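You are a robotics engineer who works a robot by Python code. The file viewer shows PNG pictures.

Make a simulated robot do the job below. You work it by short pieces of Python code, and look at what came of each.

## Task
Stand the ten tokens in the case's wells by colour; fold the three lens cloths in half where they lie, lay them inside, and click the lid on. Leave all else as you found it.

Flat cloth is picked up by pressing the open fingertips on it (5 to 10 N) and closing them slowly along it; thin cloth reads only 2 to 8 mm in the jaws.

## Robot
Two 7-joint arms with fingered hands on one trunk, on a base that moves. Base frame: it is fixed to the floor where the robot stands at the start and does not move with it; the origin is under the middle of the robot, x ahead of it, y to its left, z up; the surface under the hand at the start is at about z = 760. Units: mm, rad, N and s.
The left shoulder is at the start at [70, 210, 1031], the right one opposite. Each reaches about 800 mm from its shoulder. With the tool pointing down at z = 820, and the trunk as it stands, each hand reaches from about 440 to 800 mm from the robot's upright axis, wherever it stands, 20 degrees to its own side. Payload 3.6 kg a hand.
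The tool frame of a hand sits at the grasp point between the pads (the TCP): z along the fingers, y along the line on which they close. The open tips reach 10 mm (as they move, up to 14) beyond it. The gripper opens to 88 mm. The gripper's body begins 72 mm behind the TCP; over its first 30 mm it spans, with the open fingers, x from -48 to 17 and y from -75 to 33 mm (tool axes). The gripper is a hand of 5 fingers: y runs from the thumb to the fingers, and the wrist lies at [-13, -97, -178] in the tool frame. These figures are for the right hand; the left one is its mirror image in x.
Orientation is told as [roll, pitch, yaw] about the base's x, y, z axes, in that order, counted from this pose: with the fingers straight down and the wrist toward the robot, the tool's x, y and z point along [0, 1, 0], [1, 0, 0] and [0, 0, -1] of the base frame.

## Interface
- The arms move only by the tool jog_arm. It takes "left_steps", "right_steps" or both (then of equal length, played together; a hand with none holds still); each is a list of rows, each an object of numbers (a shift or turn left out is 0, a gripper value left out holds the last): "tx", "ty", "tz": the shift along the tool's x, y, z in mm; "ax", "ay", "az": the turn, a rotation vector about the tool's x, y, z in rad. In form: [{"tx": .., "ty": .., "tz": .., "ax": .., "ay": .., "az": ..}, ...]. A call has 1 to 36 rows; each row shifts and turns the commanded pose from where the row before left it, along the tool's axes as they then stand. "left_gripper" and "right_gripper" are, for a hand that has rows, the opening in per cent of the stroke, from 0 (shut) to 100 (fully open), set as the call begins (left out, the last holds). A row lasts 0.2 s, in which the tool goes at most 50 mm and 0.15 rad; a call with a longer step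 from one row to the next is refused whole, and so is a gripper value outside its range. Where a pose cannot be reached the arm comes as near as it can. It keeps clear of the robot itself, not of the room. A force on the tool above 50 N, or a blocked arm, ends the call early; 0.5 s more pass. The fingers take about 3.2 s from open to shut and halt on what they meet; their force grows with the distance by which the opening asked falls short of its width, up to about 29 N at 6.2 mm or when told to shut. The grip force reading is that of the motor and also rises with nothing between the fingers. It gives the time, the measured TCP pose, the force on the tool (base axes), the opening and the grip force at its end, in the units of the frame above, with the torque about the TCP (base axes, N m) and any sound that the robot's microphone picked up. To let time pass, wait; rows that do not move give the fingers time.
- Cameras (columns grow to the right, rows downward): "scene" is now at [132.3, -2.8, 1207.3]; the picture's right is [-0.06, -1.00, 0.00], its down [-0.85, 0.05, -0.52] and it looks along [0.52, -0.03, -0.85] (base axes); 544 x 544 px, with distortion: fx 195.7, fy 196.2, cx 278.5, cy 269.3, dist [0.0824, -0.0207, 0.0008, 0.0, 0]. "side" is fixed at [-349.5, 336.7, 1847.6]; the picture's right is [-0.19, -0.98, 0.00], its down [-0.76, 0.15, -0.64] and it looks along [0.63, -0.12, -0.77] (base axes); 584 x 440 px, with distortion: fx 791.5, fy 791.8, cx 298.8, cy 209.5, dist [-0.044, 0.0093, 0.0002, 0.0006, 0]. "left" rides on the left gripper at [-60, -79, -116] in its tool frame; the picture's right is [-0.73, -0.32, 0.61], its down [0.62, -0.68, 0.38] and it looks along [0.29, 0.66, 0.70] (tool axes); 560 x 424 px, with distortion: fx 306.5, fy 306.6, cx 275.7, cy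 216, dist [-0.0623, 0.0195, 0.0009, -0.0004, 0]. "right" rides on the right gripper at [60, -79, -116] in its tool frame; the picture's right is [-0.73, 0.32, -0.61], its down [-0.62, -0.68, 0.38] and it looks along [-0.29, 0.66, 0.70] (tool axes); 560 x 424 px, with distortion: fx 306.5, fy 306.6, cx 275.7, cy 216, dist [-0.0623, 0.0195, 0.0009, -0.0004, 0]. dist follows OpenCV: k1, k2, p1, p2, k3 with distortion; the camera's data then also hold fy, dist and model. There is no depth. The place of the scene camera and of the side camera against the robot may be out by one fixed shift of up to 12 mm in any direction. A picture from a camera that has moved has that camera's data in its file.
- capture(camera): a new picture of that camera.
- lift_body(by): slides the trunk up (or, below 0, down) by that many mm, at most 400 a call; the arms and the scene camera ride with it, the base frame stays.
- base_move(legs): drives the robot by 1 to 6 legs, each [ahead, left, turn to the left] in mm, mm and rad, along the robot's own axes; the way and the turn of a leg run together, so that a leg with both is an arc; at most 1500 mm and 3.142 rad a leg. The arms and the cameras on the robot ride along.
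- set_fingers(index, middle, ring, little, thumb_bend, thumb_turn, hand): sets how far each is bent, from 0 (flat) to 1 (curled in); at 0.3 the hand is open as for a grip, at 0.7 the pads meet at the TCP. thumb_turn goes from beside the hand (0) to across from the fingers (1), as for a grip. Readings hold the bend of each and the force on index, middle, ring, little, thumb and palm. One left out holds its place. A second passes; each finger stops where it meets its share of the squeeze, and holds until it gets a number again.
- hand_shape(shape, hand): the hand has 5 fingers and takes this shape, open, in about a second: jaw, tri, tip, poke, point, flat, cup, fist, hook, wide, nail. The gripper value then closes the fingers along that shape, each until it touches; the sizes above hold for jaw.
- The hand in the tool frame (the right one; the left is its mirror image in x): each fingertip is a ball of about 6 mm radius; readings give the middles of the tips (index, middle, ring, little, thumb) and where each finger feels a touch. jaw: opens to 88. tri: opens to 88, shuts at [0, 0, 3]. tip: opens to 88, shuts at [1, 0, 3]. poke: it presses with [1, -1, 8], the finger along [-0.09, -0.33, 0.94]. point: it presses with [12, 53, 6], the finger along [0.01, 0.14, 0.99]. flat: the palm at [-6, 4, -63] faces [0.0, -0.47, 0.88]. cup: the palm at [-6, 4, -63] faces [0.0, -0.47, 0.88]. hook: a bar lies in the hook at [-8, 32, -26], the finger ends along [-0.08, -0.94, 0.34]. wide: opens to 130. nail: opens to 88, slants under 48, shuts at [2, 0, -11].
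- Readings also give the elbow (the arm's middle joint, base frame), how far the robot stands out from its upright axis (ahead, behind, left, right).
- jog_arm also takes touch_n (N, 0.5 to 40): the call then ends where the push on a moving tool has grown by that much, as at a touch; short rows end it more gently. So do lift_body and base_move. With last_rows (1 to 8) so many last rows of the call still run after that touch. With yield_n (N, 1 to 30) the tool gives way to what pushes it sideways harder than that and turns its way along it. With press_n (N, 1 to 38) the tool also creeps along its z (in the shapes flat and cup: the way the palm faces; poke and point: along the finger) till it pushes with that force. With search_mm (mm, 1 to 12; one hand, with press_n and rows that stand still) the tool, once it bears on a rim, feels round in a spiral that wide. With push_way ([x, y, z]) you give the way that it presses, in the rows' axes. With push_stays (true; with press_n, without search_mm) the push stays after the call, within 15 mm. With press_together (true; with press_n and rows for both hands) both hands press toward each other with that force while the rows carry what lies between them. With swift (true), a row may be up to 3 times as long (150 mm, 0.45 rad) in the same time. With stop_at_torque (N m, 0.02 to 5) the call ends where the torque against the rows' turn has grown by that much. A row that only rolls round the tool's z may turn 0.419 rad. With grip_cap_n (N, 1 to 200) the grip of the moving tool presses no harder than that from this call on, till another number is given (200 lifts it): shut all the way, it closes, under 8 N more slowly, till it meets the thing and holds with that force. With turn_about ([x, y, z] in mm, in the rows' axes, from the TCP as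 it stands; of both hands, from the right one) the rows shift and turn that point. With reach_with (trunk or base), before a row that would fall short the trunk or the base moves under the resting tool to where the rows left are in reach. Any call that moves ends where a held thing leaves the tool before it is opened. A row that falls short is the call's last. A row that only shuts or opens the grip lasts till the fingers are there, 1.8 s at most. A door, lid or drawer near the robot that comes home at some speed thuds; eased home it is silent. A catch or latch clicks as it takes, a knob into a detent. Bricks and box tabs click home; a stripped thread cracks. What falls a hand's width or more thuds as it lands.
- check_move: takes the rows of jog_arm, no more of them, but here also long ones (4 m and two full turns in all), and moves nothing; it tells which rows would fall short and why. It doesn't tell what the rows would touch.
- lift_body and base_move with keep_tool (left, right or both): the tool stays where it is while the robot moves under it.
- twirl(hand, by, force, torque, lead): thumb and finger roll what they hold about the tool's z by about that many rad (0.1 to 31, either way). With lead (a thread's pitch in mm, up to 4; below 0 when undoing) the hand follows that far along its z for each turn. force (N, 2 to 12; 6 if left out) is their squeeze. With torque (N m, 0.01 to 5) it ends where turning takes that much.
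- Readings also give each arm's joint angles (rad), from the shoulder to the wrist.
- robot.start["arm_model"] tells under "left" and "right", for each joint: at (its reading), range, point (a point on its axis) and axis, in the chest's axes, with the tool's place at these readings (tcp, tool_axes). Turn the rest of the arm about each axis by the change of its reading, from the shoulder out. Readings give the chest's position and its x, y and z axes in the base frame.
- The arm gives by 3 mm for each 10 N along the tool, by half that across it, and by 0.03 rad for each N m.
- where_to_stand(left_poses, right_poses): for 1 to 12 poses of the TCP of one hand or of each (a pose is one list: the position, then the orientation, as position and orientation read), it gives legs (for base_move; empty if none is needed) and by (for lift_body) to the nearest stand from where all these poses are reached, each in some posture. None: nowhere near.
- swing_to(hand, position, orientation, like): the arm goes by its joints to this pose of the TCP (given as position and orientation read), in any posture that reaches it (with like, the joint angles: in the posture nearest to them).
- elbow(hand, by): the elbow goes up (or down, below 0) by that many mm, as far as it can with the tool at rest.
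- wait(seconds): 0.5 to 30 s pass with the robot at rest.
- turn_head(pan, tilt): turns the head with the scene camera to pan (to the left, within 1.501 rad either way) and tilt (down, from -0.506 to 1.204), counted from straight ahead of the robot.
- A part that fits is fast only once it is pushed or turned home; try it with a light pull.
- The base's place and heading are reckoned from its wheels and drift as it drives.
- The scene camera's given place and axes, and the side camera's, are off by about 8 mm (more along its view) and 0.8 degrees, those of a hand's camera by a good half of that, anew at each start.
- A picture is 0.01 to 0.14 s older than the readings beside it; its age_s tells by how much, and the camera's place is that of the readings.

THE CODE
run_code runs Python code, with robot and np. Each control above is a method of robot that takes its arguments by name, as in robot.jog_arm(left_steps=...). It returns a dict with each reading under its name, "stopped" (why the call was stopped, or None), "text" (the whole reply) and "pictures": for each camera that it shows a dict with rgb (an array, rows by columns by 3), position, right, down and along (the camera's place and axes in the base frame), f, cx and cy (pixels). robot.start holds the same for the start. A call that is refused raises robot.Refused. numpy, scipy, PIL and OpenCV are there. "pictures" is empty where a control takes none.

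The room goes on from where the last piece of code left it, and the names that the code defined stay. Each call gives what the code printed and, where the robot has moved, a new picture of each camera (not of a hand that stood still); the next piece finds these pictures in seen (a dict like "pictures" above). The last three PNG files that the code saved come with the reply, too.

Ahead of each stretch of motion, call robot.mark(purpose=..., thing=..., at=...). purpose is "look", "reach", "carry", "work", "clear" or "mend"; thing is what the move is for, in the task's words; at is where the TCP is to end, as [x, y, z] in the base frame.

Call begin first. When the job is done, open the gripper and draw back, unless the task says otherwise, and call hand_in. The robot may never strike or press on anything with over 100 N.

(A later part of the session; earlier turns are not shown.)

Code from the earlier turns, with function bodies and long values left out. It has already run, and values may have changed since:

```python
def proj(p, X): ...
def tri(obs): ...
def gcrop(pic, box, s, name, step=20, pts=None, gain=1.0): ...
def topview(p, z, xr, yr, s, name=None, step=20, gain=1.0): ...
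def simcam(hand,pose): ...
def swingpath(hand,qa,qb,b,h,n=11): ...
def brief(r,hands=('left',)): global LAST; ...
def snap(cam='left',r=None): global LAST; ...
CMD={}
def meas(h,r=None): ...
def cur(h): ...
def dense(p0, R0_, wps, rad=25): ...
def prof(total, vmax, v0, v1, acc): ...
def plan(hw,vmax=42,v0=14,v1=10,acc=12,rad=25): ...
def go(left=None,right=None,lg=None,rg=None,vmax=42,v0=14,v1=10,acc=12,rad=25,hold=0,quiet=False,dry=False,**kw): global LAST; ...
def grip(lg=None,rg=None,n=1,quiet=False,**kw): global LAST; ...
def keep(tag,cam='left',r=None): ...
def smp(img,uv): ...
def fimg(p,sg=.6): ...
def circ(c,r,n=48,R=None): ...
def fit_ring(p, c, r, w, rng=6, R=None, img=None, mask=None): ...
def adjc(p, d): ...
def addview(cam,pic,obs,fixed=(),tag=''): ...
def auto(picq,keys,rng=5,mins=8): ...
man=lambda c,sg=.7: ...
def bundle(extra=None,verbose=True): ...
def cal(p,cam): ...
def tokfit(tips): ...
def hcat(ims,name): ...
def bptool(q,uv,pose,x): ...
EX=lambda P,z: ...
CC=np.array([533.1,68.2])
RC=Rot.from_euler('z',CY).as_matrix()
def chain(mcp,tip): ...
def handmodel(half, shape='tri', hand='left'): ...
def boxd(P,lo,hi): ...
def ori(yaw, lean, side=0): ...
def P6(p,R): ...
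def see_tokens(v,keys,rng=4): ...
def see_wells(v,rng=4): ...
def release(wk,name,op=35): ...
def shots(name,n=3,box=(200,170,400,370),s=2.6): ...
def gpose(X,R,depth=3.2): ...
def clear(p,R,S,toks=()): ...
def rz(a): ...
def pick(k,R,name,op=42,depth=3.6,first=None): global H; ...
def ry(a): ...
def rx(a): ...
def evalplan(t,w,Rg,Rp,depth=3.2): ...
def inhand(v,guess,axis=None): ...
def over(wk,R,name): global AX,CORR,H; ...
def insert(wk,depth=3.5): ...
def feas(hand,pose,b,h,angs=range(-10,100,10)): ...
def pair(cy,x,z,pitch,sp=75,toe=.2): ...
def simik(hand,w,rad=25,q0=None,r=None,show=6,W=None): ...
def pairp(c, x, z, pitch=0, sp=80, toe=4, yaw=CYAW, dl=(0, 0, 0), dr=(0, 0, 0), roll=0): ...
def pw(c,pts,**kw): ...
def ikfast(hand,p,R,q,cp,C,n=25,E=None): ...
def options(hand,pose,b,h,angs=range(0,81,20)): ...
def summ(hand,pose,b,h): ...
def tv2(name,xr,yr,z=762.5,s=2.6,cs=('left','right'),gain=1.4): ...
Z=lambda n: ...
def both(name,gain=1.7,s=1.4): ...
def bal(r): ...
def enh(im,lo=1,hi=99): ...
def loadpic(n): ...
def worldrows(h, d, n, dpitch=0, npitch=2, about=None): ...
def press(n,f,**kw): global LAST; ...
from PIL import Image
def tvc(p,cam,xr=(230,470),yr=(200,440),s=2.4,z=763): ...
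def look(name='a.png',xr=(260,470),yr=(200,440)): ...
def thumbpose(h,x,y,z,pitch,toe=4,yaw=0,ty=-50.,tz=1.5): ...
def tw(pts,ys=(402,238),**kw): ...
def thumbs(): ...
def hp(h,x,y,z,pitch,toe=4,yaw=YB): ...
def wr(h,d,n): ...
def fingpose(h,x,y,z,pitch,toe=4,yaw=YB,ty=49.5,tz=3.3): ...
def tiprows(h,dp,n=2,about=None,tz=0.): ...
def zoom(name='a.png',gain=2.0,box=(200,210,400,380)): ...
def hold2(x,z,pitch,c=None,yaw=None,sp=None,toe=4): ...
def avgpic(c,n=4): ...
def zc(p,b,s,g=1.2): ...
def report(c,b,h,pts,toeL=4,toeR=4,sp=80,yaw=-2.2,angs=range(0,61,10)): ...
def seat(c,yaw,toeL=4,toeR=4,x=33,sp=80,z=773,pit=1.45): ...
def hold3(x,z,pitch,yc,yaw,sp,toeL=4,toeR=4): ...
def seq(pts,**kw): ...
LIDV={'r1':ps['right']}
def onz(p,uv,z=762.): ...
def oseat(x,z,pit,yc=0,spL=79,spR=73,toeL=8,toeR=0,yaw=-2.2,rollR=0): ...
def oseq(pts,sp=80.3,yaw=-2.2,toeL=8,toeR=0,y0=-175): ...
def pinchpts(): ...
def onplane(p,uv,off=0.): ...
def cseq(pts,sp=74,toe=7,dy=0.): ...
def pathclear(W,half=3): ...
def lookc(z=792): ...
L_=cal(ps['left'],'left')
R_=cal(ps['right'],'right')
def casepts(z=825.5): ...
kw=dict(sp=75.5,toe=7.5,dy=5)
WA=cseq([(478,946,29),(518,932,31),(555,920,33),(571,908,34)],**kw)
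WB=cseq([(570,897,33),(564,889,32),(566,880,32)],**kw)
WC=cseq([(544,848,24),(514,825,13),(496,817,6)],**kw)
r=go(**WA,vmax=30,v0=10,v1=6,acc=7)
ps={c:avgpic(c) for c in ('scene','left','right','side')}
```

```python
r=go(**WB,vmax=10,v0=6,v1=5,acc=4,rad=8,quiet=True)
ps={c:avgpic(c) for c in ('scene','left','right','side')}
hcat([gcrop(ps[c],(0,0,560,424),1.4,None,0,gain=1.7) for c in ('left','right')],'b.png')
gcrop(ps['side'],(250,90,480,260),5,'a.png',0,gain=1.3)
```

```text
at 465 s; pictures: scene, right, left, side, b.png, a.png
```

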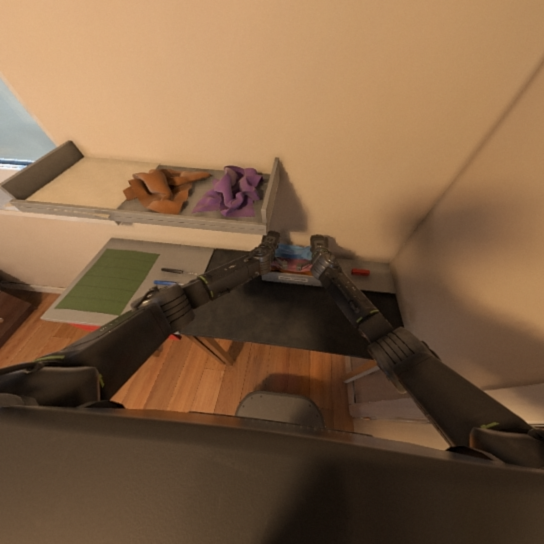

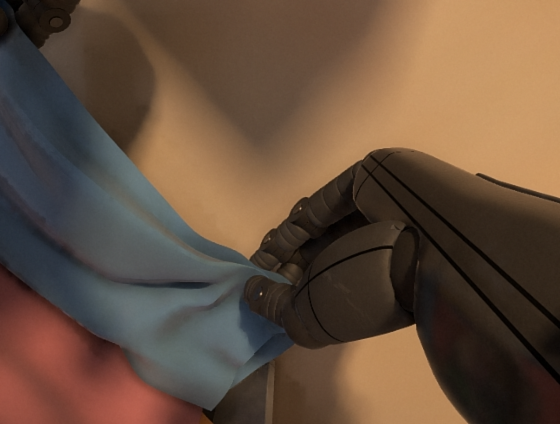

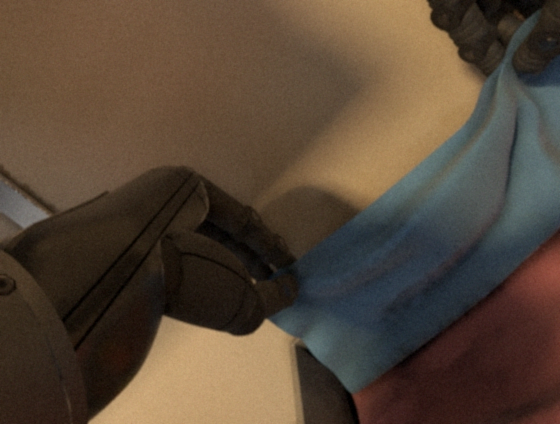

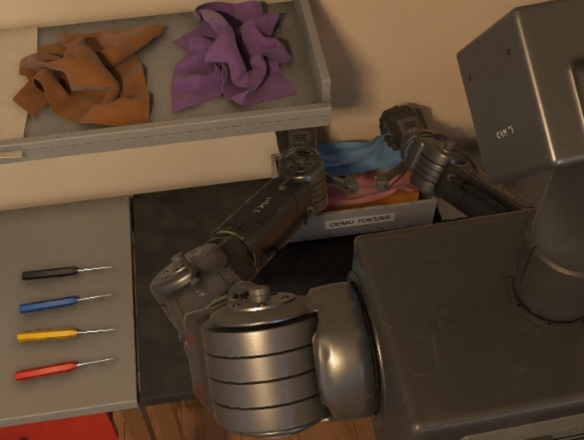

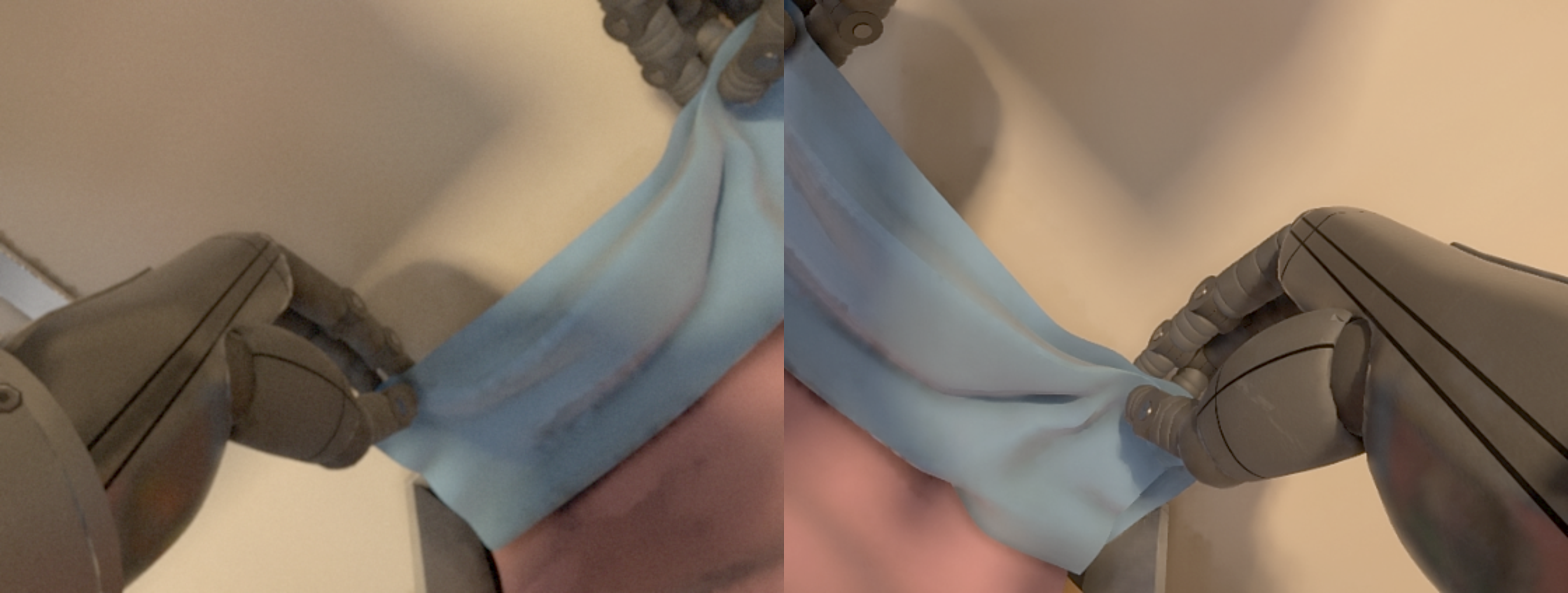

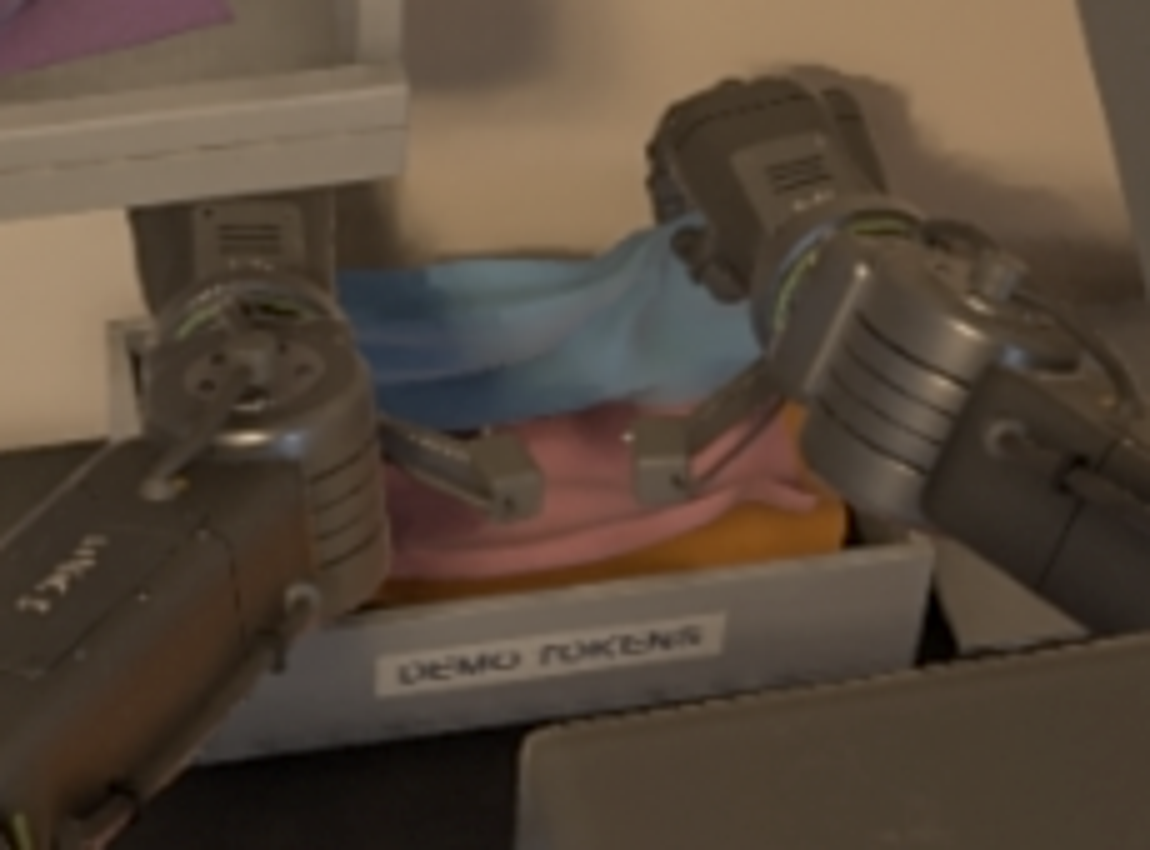

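```python
WC=cseq([(556,871,29),(540,848,23),(514,825,13),(496,817,6)],**kw)
r=go(**WC,vmax=18,v0=8,v1=5,acc=5,rad=15,hold=1)
ps=lookc(803)
```

```text
t 468.0 stopped=None
 left p [497.8, 149.9, 817.2] o [0.009, -0.105, -0.159] F [0.1, 0.7, 0.4] T [-0.07, 0.03, -0.06] w 0.0 gf 0.1 ff [0.1, 0.0, 0.1, 0.1, 0.0, 0.0]
   q [0.827, 0.304, -1.314, 1.096, 0.265, -0.74, 1.021] elb [177.0, 359.0, 1091.0]
 right p [493.8, -0.4, 817.3] o [-0.016, -0.103, 0.099] F [0.7, 0.0, 0.5] T [-0.04, 0.14, 0.01] w 0.0 gf 0.1 ff [0.1, 0.1, 0.0, 0.0, 0.0, 0.0]
   q [0.579, 0.211, -0.82, 1.14, 0.075, -0.829, 0.709] elb [133.0, -171.0, 1044.9]
  left joints allow a turn about the tool's z of: [0.524, -1.222] | right joints allow a turn about the tool's z of: [1.222, -1.222]
at 468 s; pictures: scene, right, left, side, b.png, a.png
```

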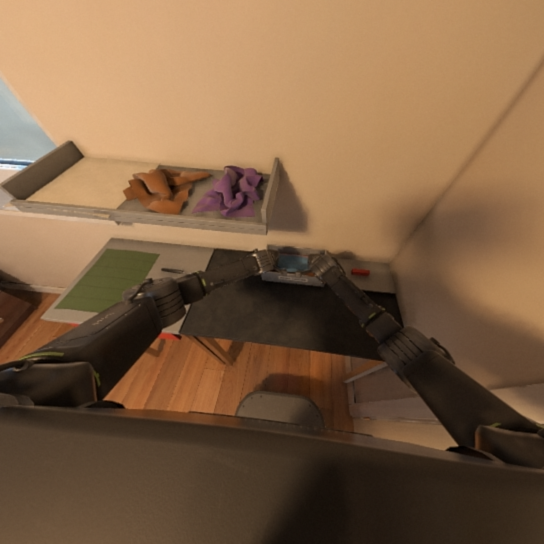

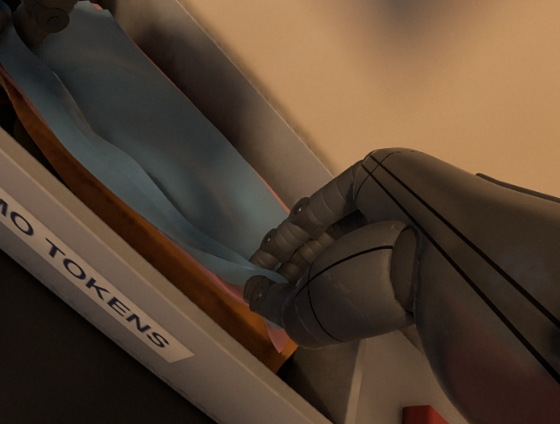

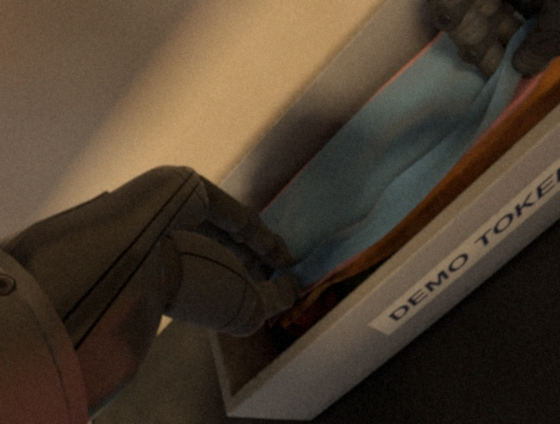

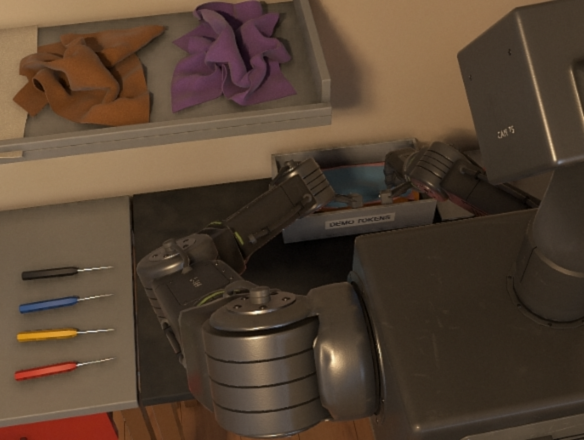

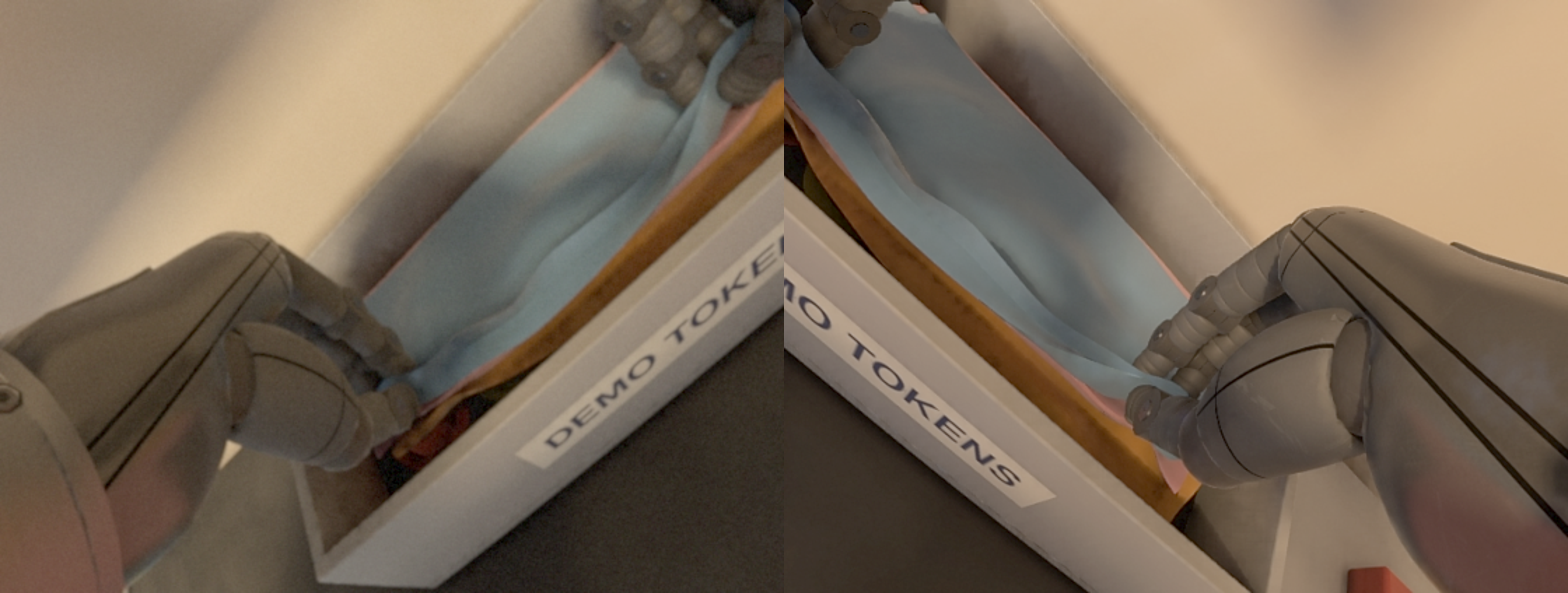

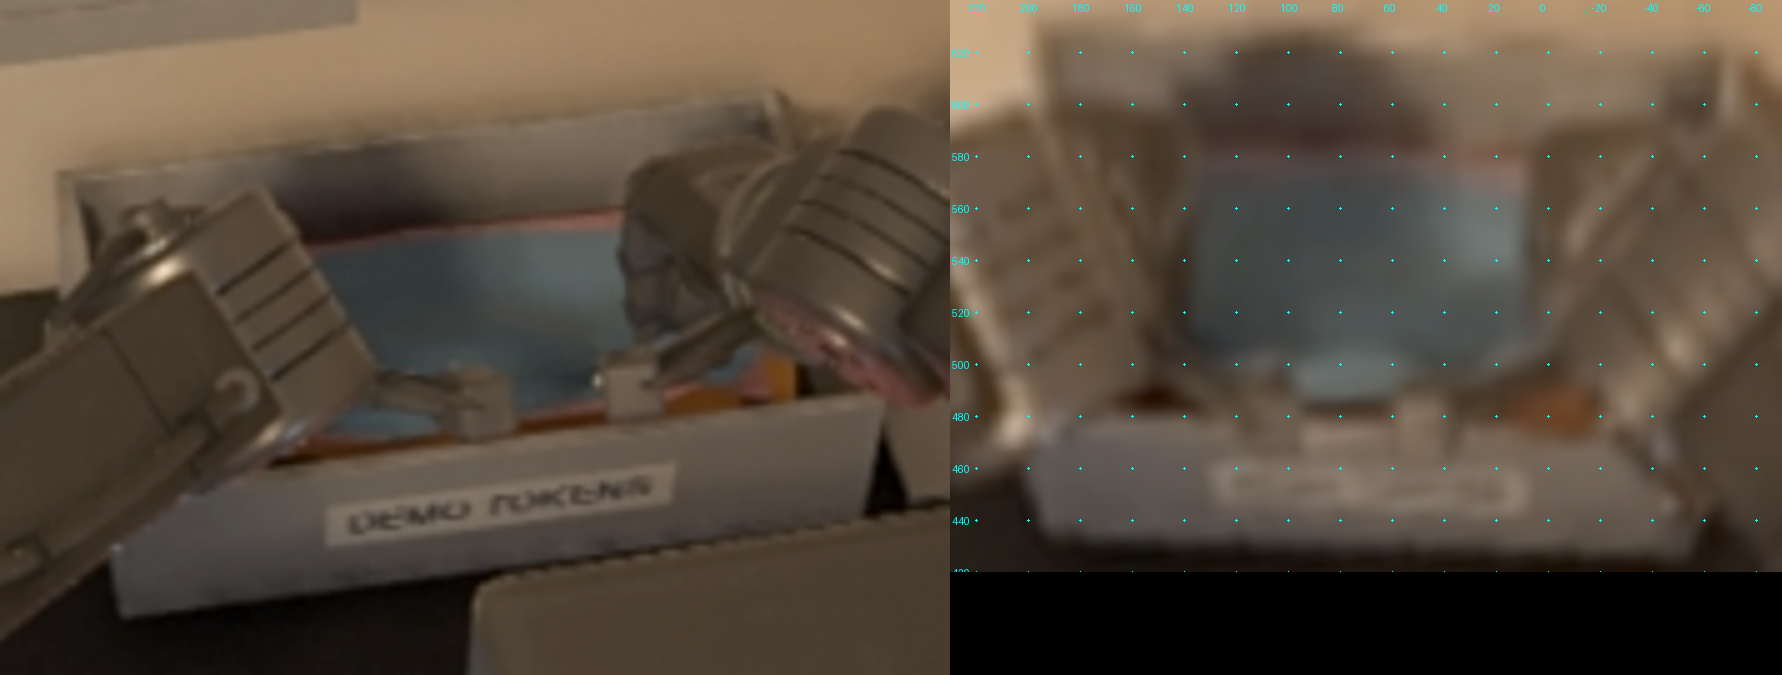

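```python
robot.mark(purpose='clear',thing='blue lens cloth',at=[492.,0.,880.])
rows=[dict(tx=0.),dict(ty=1.),dict(ty=1.),dict(tx=0.),dict(tz=-1.),dict(tz=-3.),dict(tz=-7.,ty=0.5),dict(tz=-12.,ty=1.),dict(tz=-16.,ty=1.),dict(tz=-14.),dict(tz=-10.)]
r=robot.jog_arm(left_steps=rows,right_steps=rows,left_gripper=22.,right_gripper=22.); CMD.clear(); brief(r,('left','right')); print(r['left_fingertips'],r['right_fingertips'])
ps=lookc(803); BL={c:cal(ps[c],c) for c in ('left','right','scene')}
hcat([topview(BL['left'],803,(440,630),(-80,220),2.8,None,20,1.6),topview(BL['right'],803,(440,630),(-80,220),2.8,None,20,1.6)],'c.png')
```

```text
t 471.1 stopped=None
 left p [496.1, 149.9, 880.1] o [0.01, -0.105, -0.159] F [0.4, 0.9, 0.4] T [-0.09, 0.06, -0.12] w 19.8 gf 0.1 ff [0.1, 0.1, 0.0, 0.1, 0.0, 0.0]
   q [0.901, 0.4, -1.304, 1.332, 0.347, -0.915, 1.004] elb [185.0, 387.0, 1112.0]
 right p [491.2, -0.2, 880.5] o [-0.016, -0.103, 0.099] F [0.1, -0.3, 0.1] T [0.02, 0.05, 0.01] w 20.2 gf 0.0 ff [0.0, 0.0, 0.0, 0.1, 0.0, 0.0]
   q [0.595, 0.272, -0.789, 1.375, 0.134, -1.035, 0.672] elb [135.0, -189.0, 1050.0]
  left joints allow a turn about the tool's z of: [0.698, -1.571] | right joints allow a turn about the tool's z of: [0.873, -1.571]
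[[-5.4, 14.9, 2.8], [9.0, 14.7, 3.2], [22.7, 15.7, -0.7], [36.6, 16.7, -10.2], [0.2, -17.0, 2.1]] [[4.8, 16.0, 3.7], [-9.8, 15.0, 2.9], [-24.3, 15.8, 1.4], [-36.2, 18.7, -9.2], [0.7, -15.8, 2.6]]
at 471 s; pictures: scene, right, left, side, b.png, a.png, c.png
```

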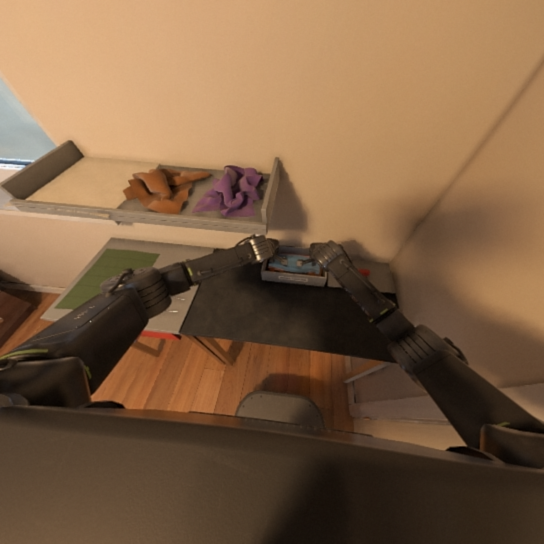

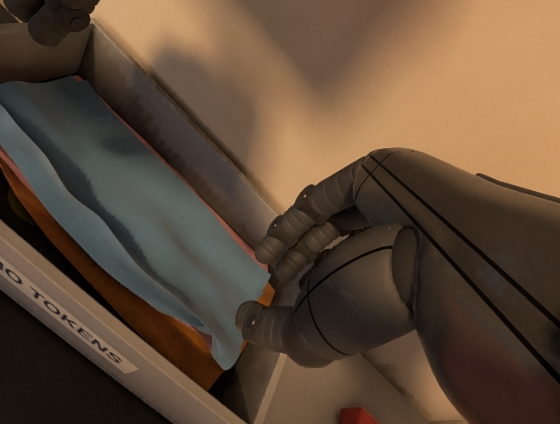

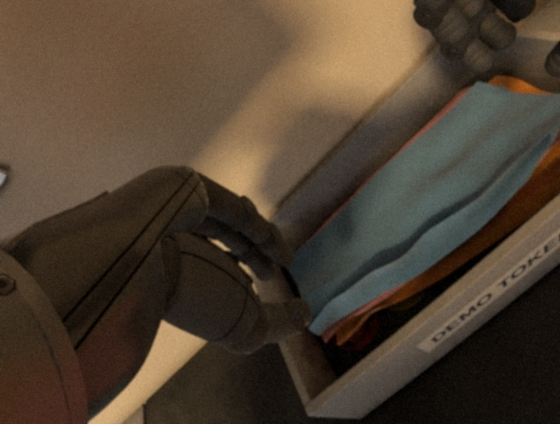

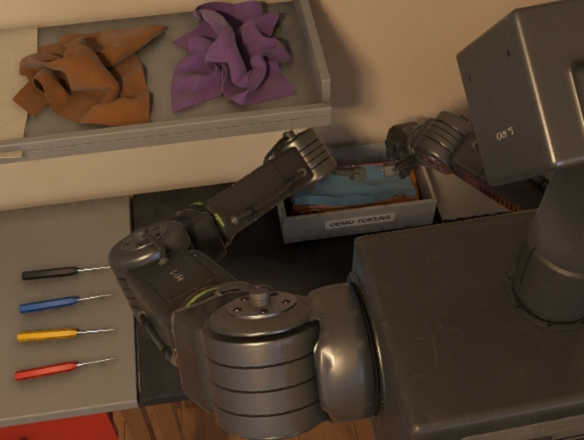

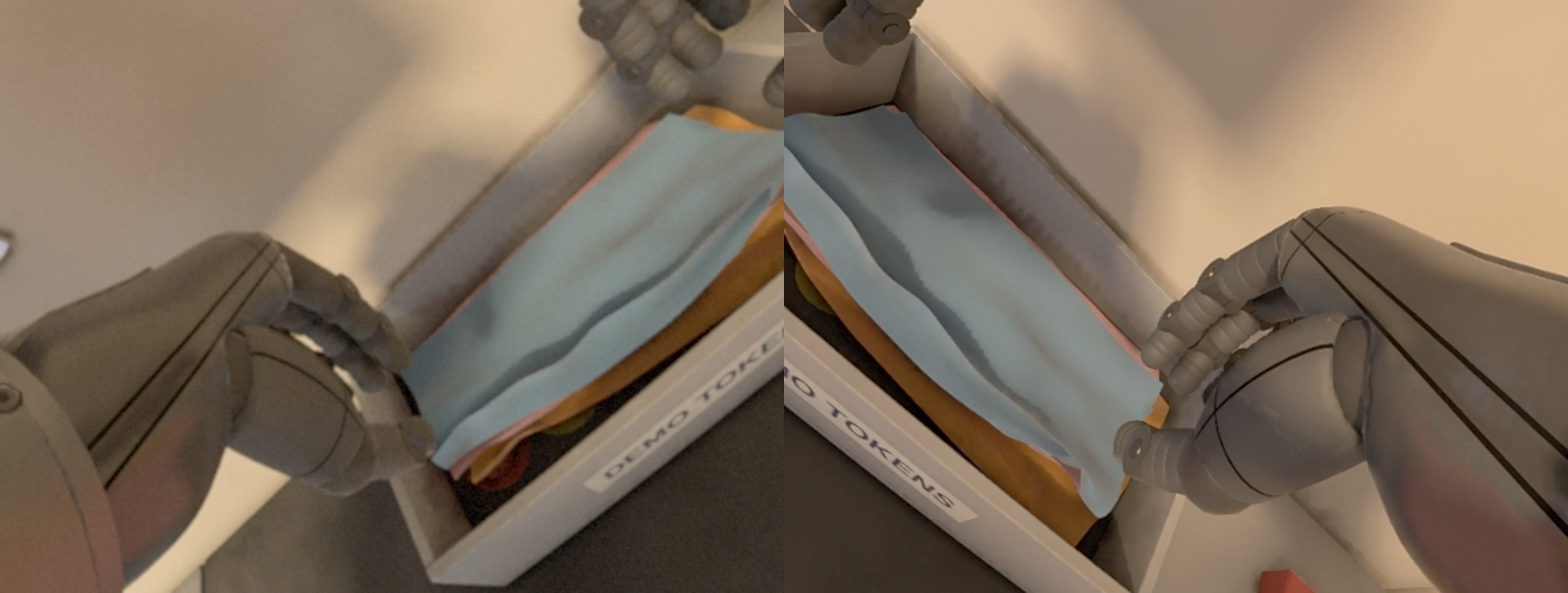

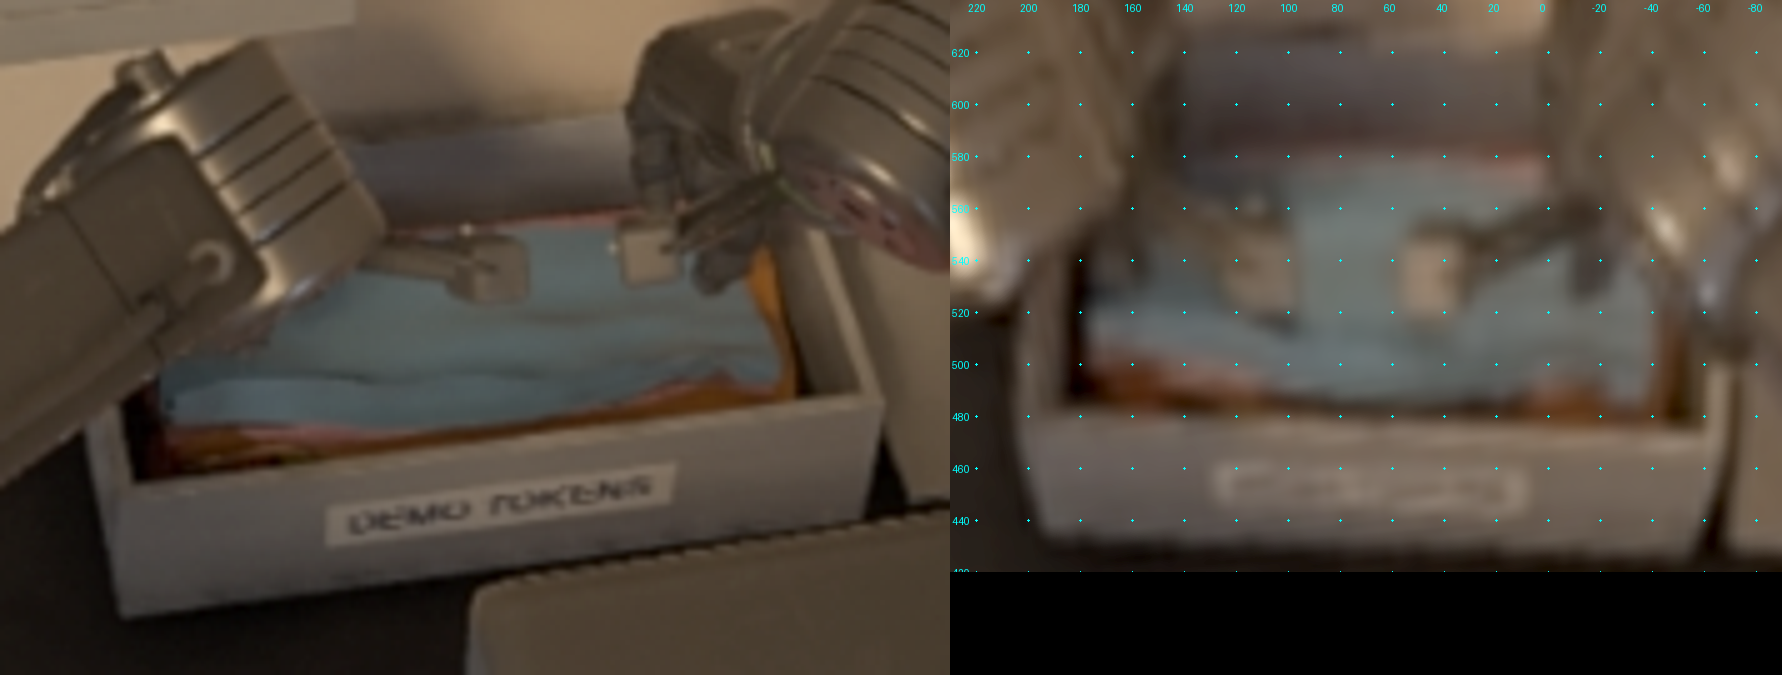

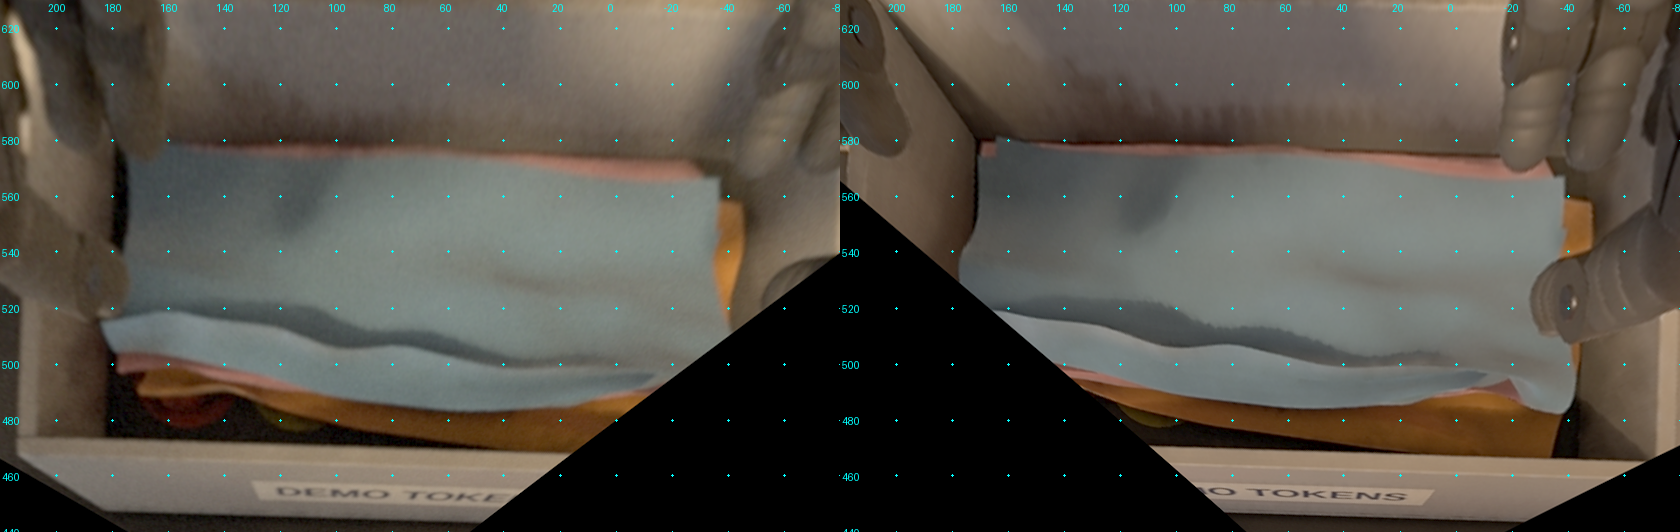

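```python
P={c:avgpic(c,10) for c in ('left','right','side')}
hcat([zc(P['left'],(270,220,400,360),6,1.5),zc(P['right'],(160,250,300,390),6,1.5)],'a.png')
hcat([zc(P['right'],(0,50,130,190),6,1.5),zc(P['left'],(430,60,560,200),6,1.5)],'b.png')
zc(P['side'],(275,160,435,225),10,1.4).save('c.png')
```

```text
at 471 s; pictures: a.png, b.png, c.png
```

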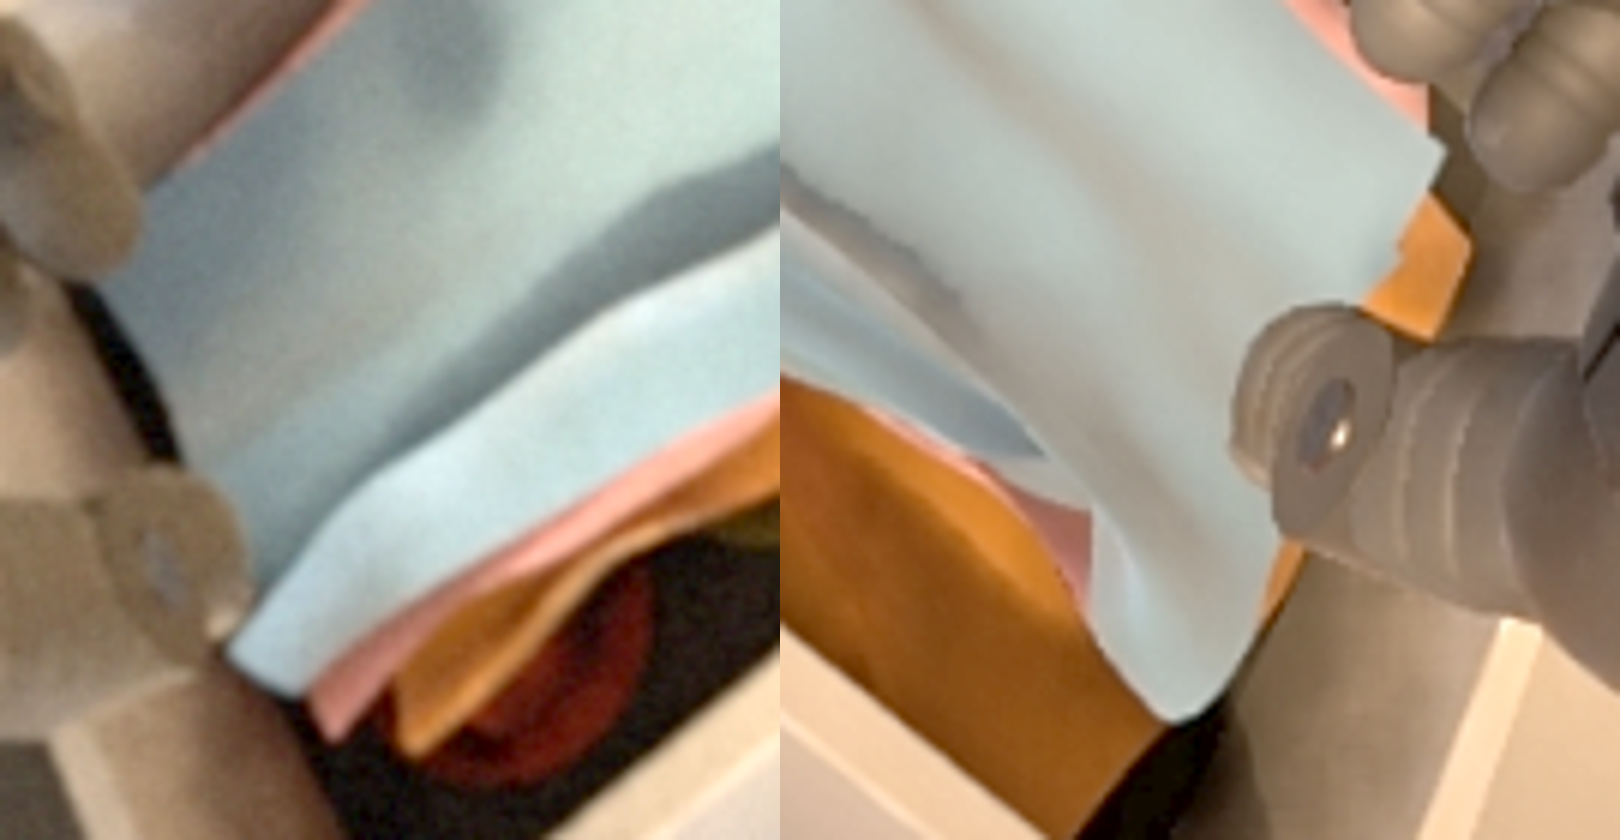

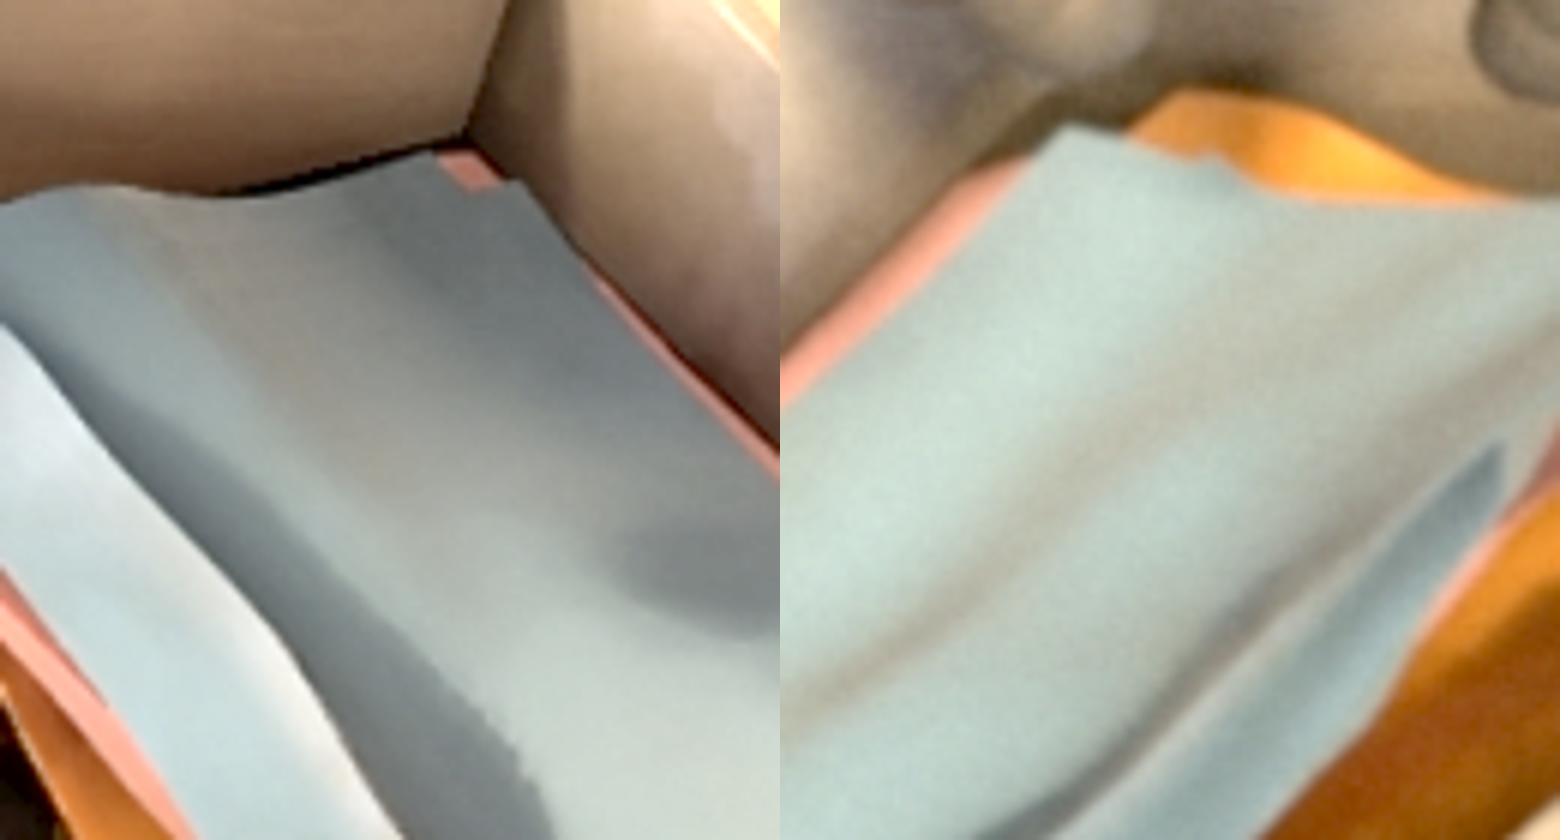

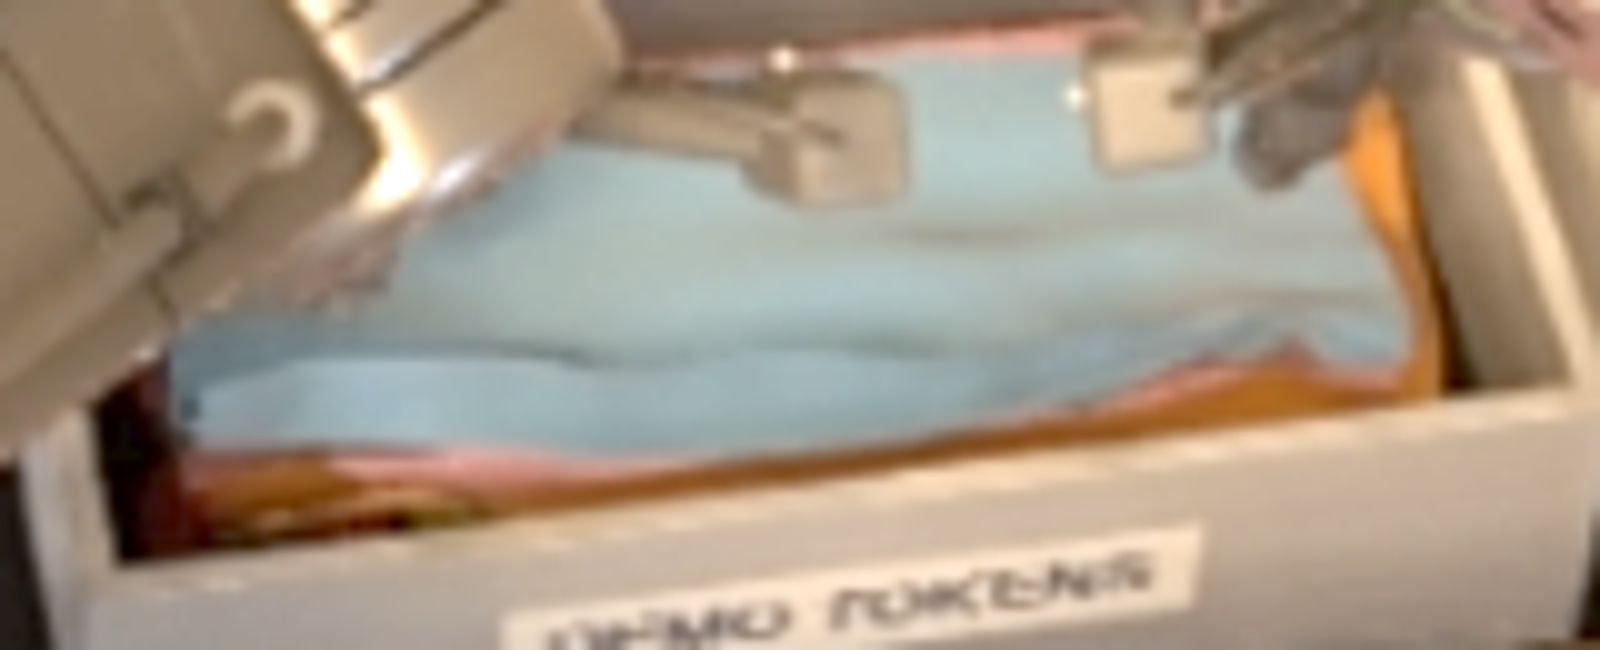

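```python
ims=[]
for k,box in [('o1R',(195,0,425,180)),('o2R',(150,0,420,200)),('o2L',(170,0,440,215))]:
    ims.append(gcrop(LIDV[k],box,3.0,None,20,gain=1.6))
hcat(ims,'a.png')
hcat([gcrop(LIDV['o1R'],(300,50,385,130),7,None,10,gain=1.6),gcrop(LIDV['o2R'],(240,35,340,135),6,None,10,gain=1.8),gcrop(LIDV['o2L'],(245,5,335,105),6,None,10,gain=1.8)],'b.png')
```

```text
at 471 s; pictures: b.png
```

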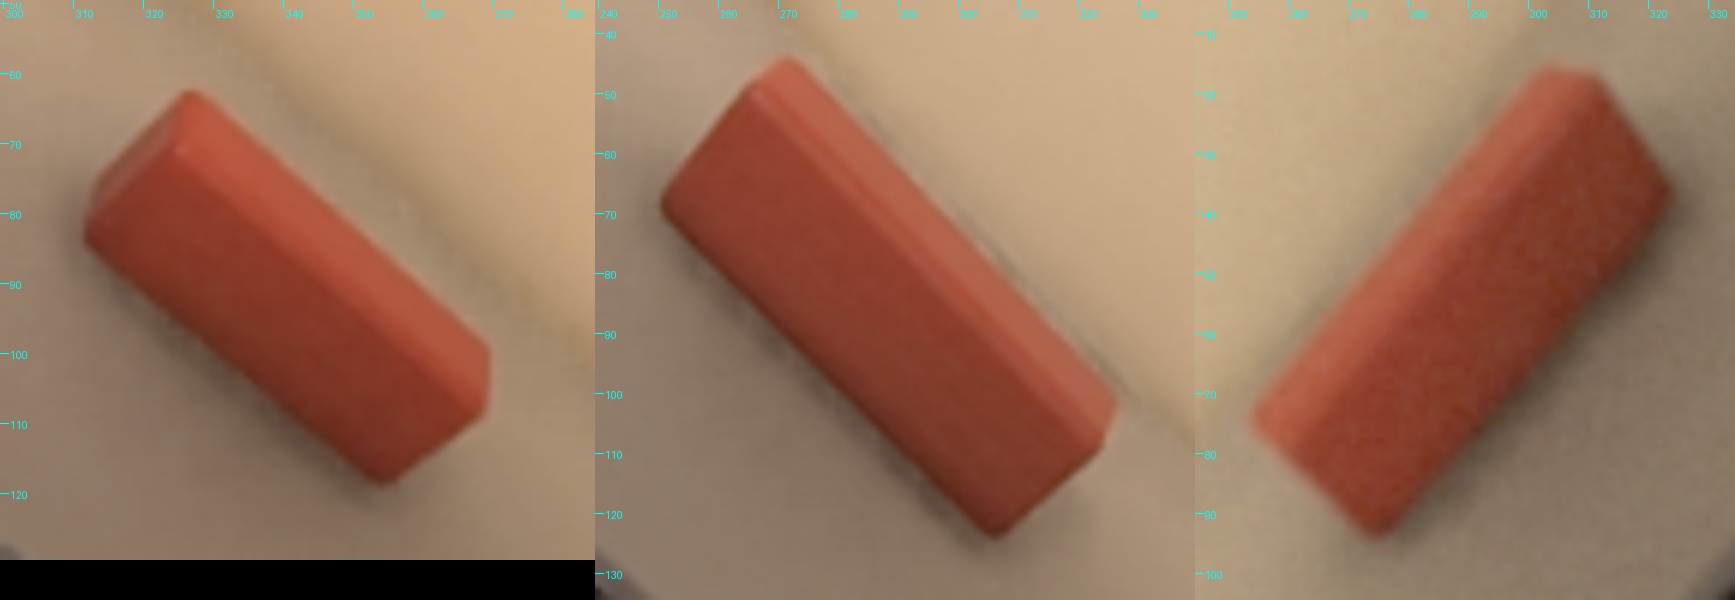

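```python
names=['bnl','bnr','tnl','tnr','tfl','tfr']
A={'o1R':[(311.3,83),(354,119),(324.7,70.3),(369,108),(326.7,62),(369.3,99.3)],
'o2R':[(250.3,68.7),(305.7,124.3),(265.7,49),(323.5,109),(271.5,43.7),(326.5,101)],
'o2L':[(274.7,94.3),(324,36),(259,80),(311,16.7),(253.5,73.7),(303,15.3)]}
for i,n in enumerate(names):
    X,e=tri([(LIDV[k],A[k][i]) for k in A]); print(n,X.round(1),e)
```

```text
bnl [ 517.  -179.   773.1] [0.3, 0.4, 0.2]
bnr [ 512.6 -246.   774.2] [0.9, 0.2, 0.8]
tnl [ 515.3 -178.4  795.4] [0.5, 1.0, 1.2]
tnr [ 513.6 -246.5  795.7] [0.3, 0.3, 0.3]
tfl [ 530.5 -179.5  795.9] [0.6, 0.5, 0.1]
tfr [ 528.4 -246.5  796. ] [0.5, 0.6, 0.2]
at 471 s; pictures: none, as the robot has not moved
```

```python
KN=np.array([522.0,-212.7]); 
def lidpts(c,yaw,z,hx=76,hy=131):
    R=rz(np.degrees(yaw)); return np.array([np.r_[c,0]+R@np.array([sx*hx,sy*hy,0])+[0,0,z] for sx,sy in [(-1,-1),(-1,1),(1,1),(1,-1)]])
ims=[]
for k in ('o1R','o2R','o2L'):
    p=LIDV[k]; ims.append(gcrop(p,(100,0,560,260),1.9,None,20,pts=proj(p,lidpts(KN,-0.028,773.5)),gain=1.6))
W=max(i.width for i in ims); H=sum(i.height for i in ims); im=Image.new('RGB',(W,H)); y=0
for i in ims: im.paste(i,(0,y)); y+=i.height
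im.save('a.png')
ps={c:avgpic(c) for c in ('scene','left','right','side')}
hcat([gcrop(ps['scene'],(0,0,544,544),1.5,None,0,gain=1.3),gcrop(ps['side'],(200,60,584,340),2.5,None,0,gain=1.3)],'b.png')
hcat([gcrop(ps[c],(0,0,560,424),1.4,None,0,gain=1.7) for c in ('left','right')],'c.png')
```

```text
at 471 s; pictures: a.png, b.png, c.png
```

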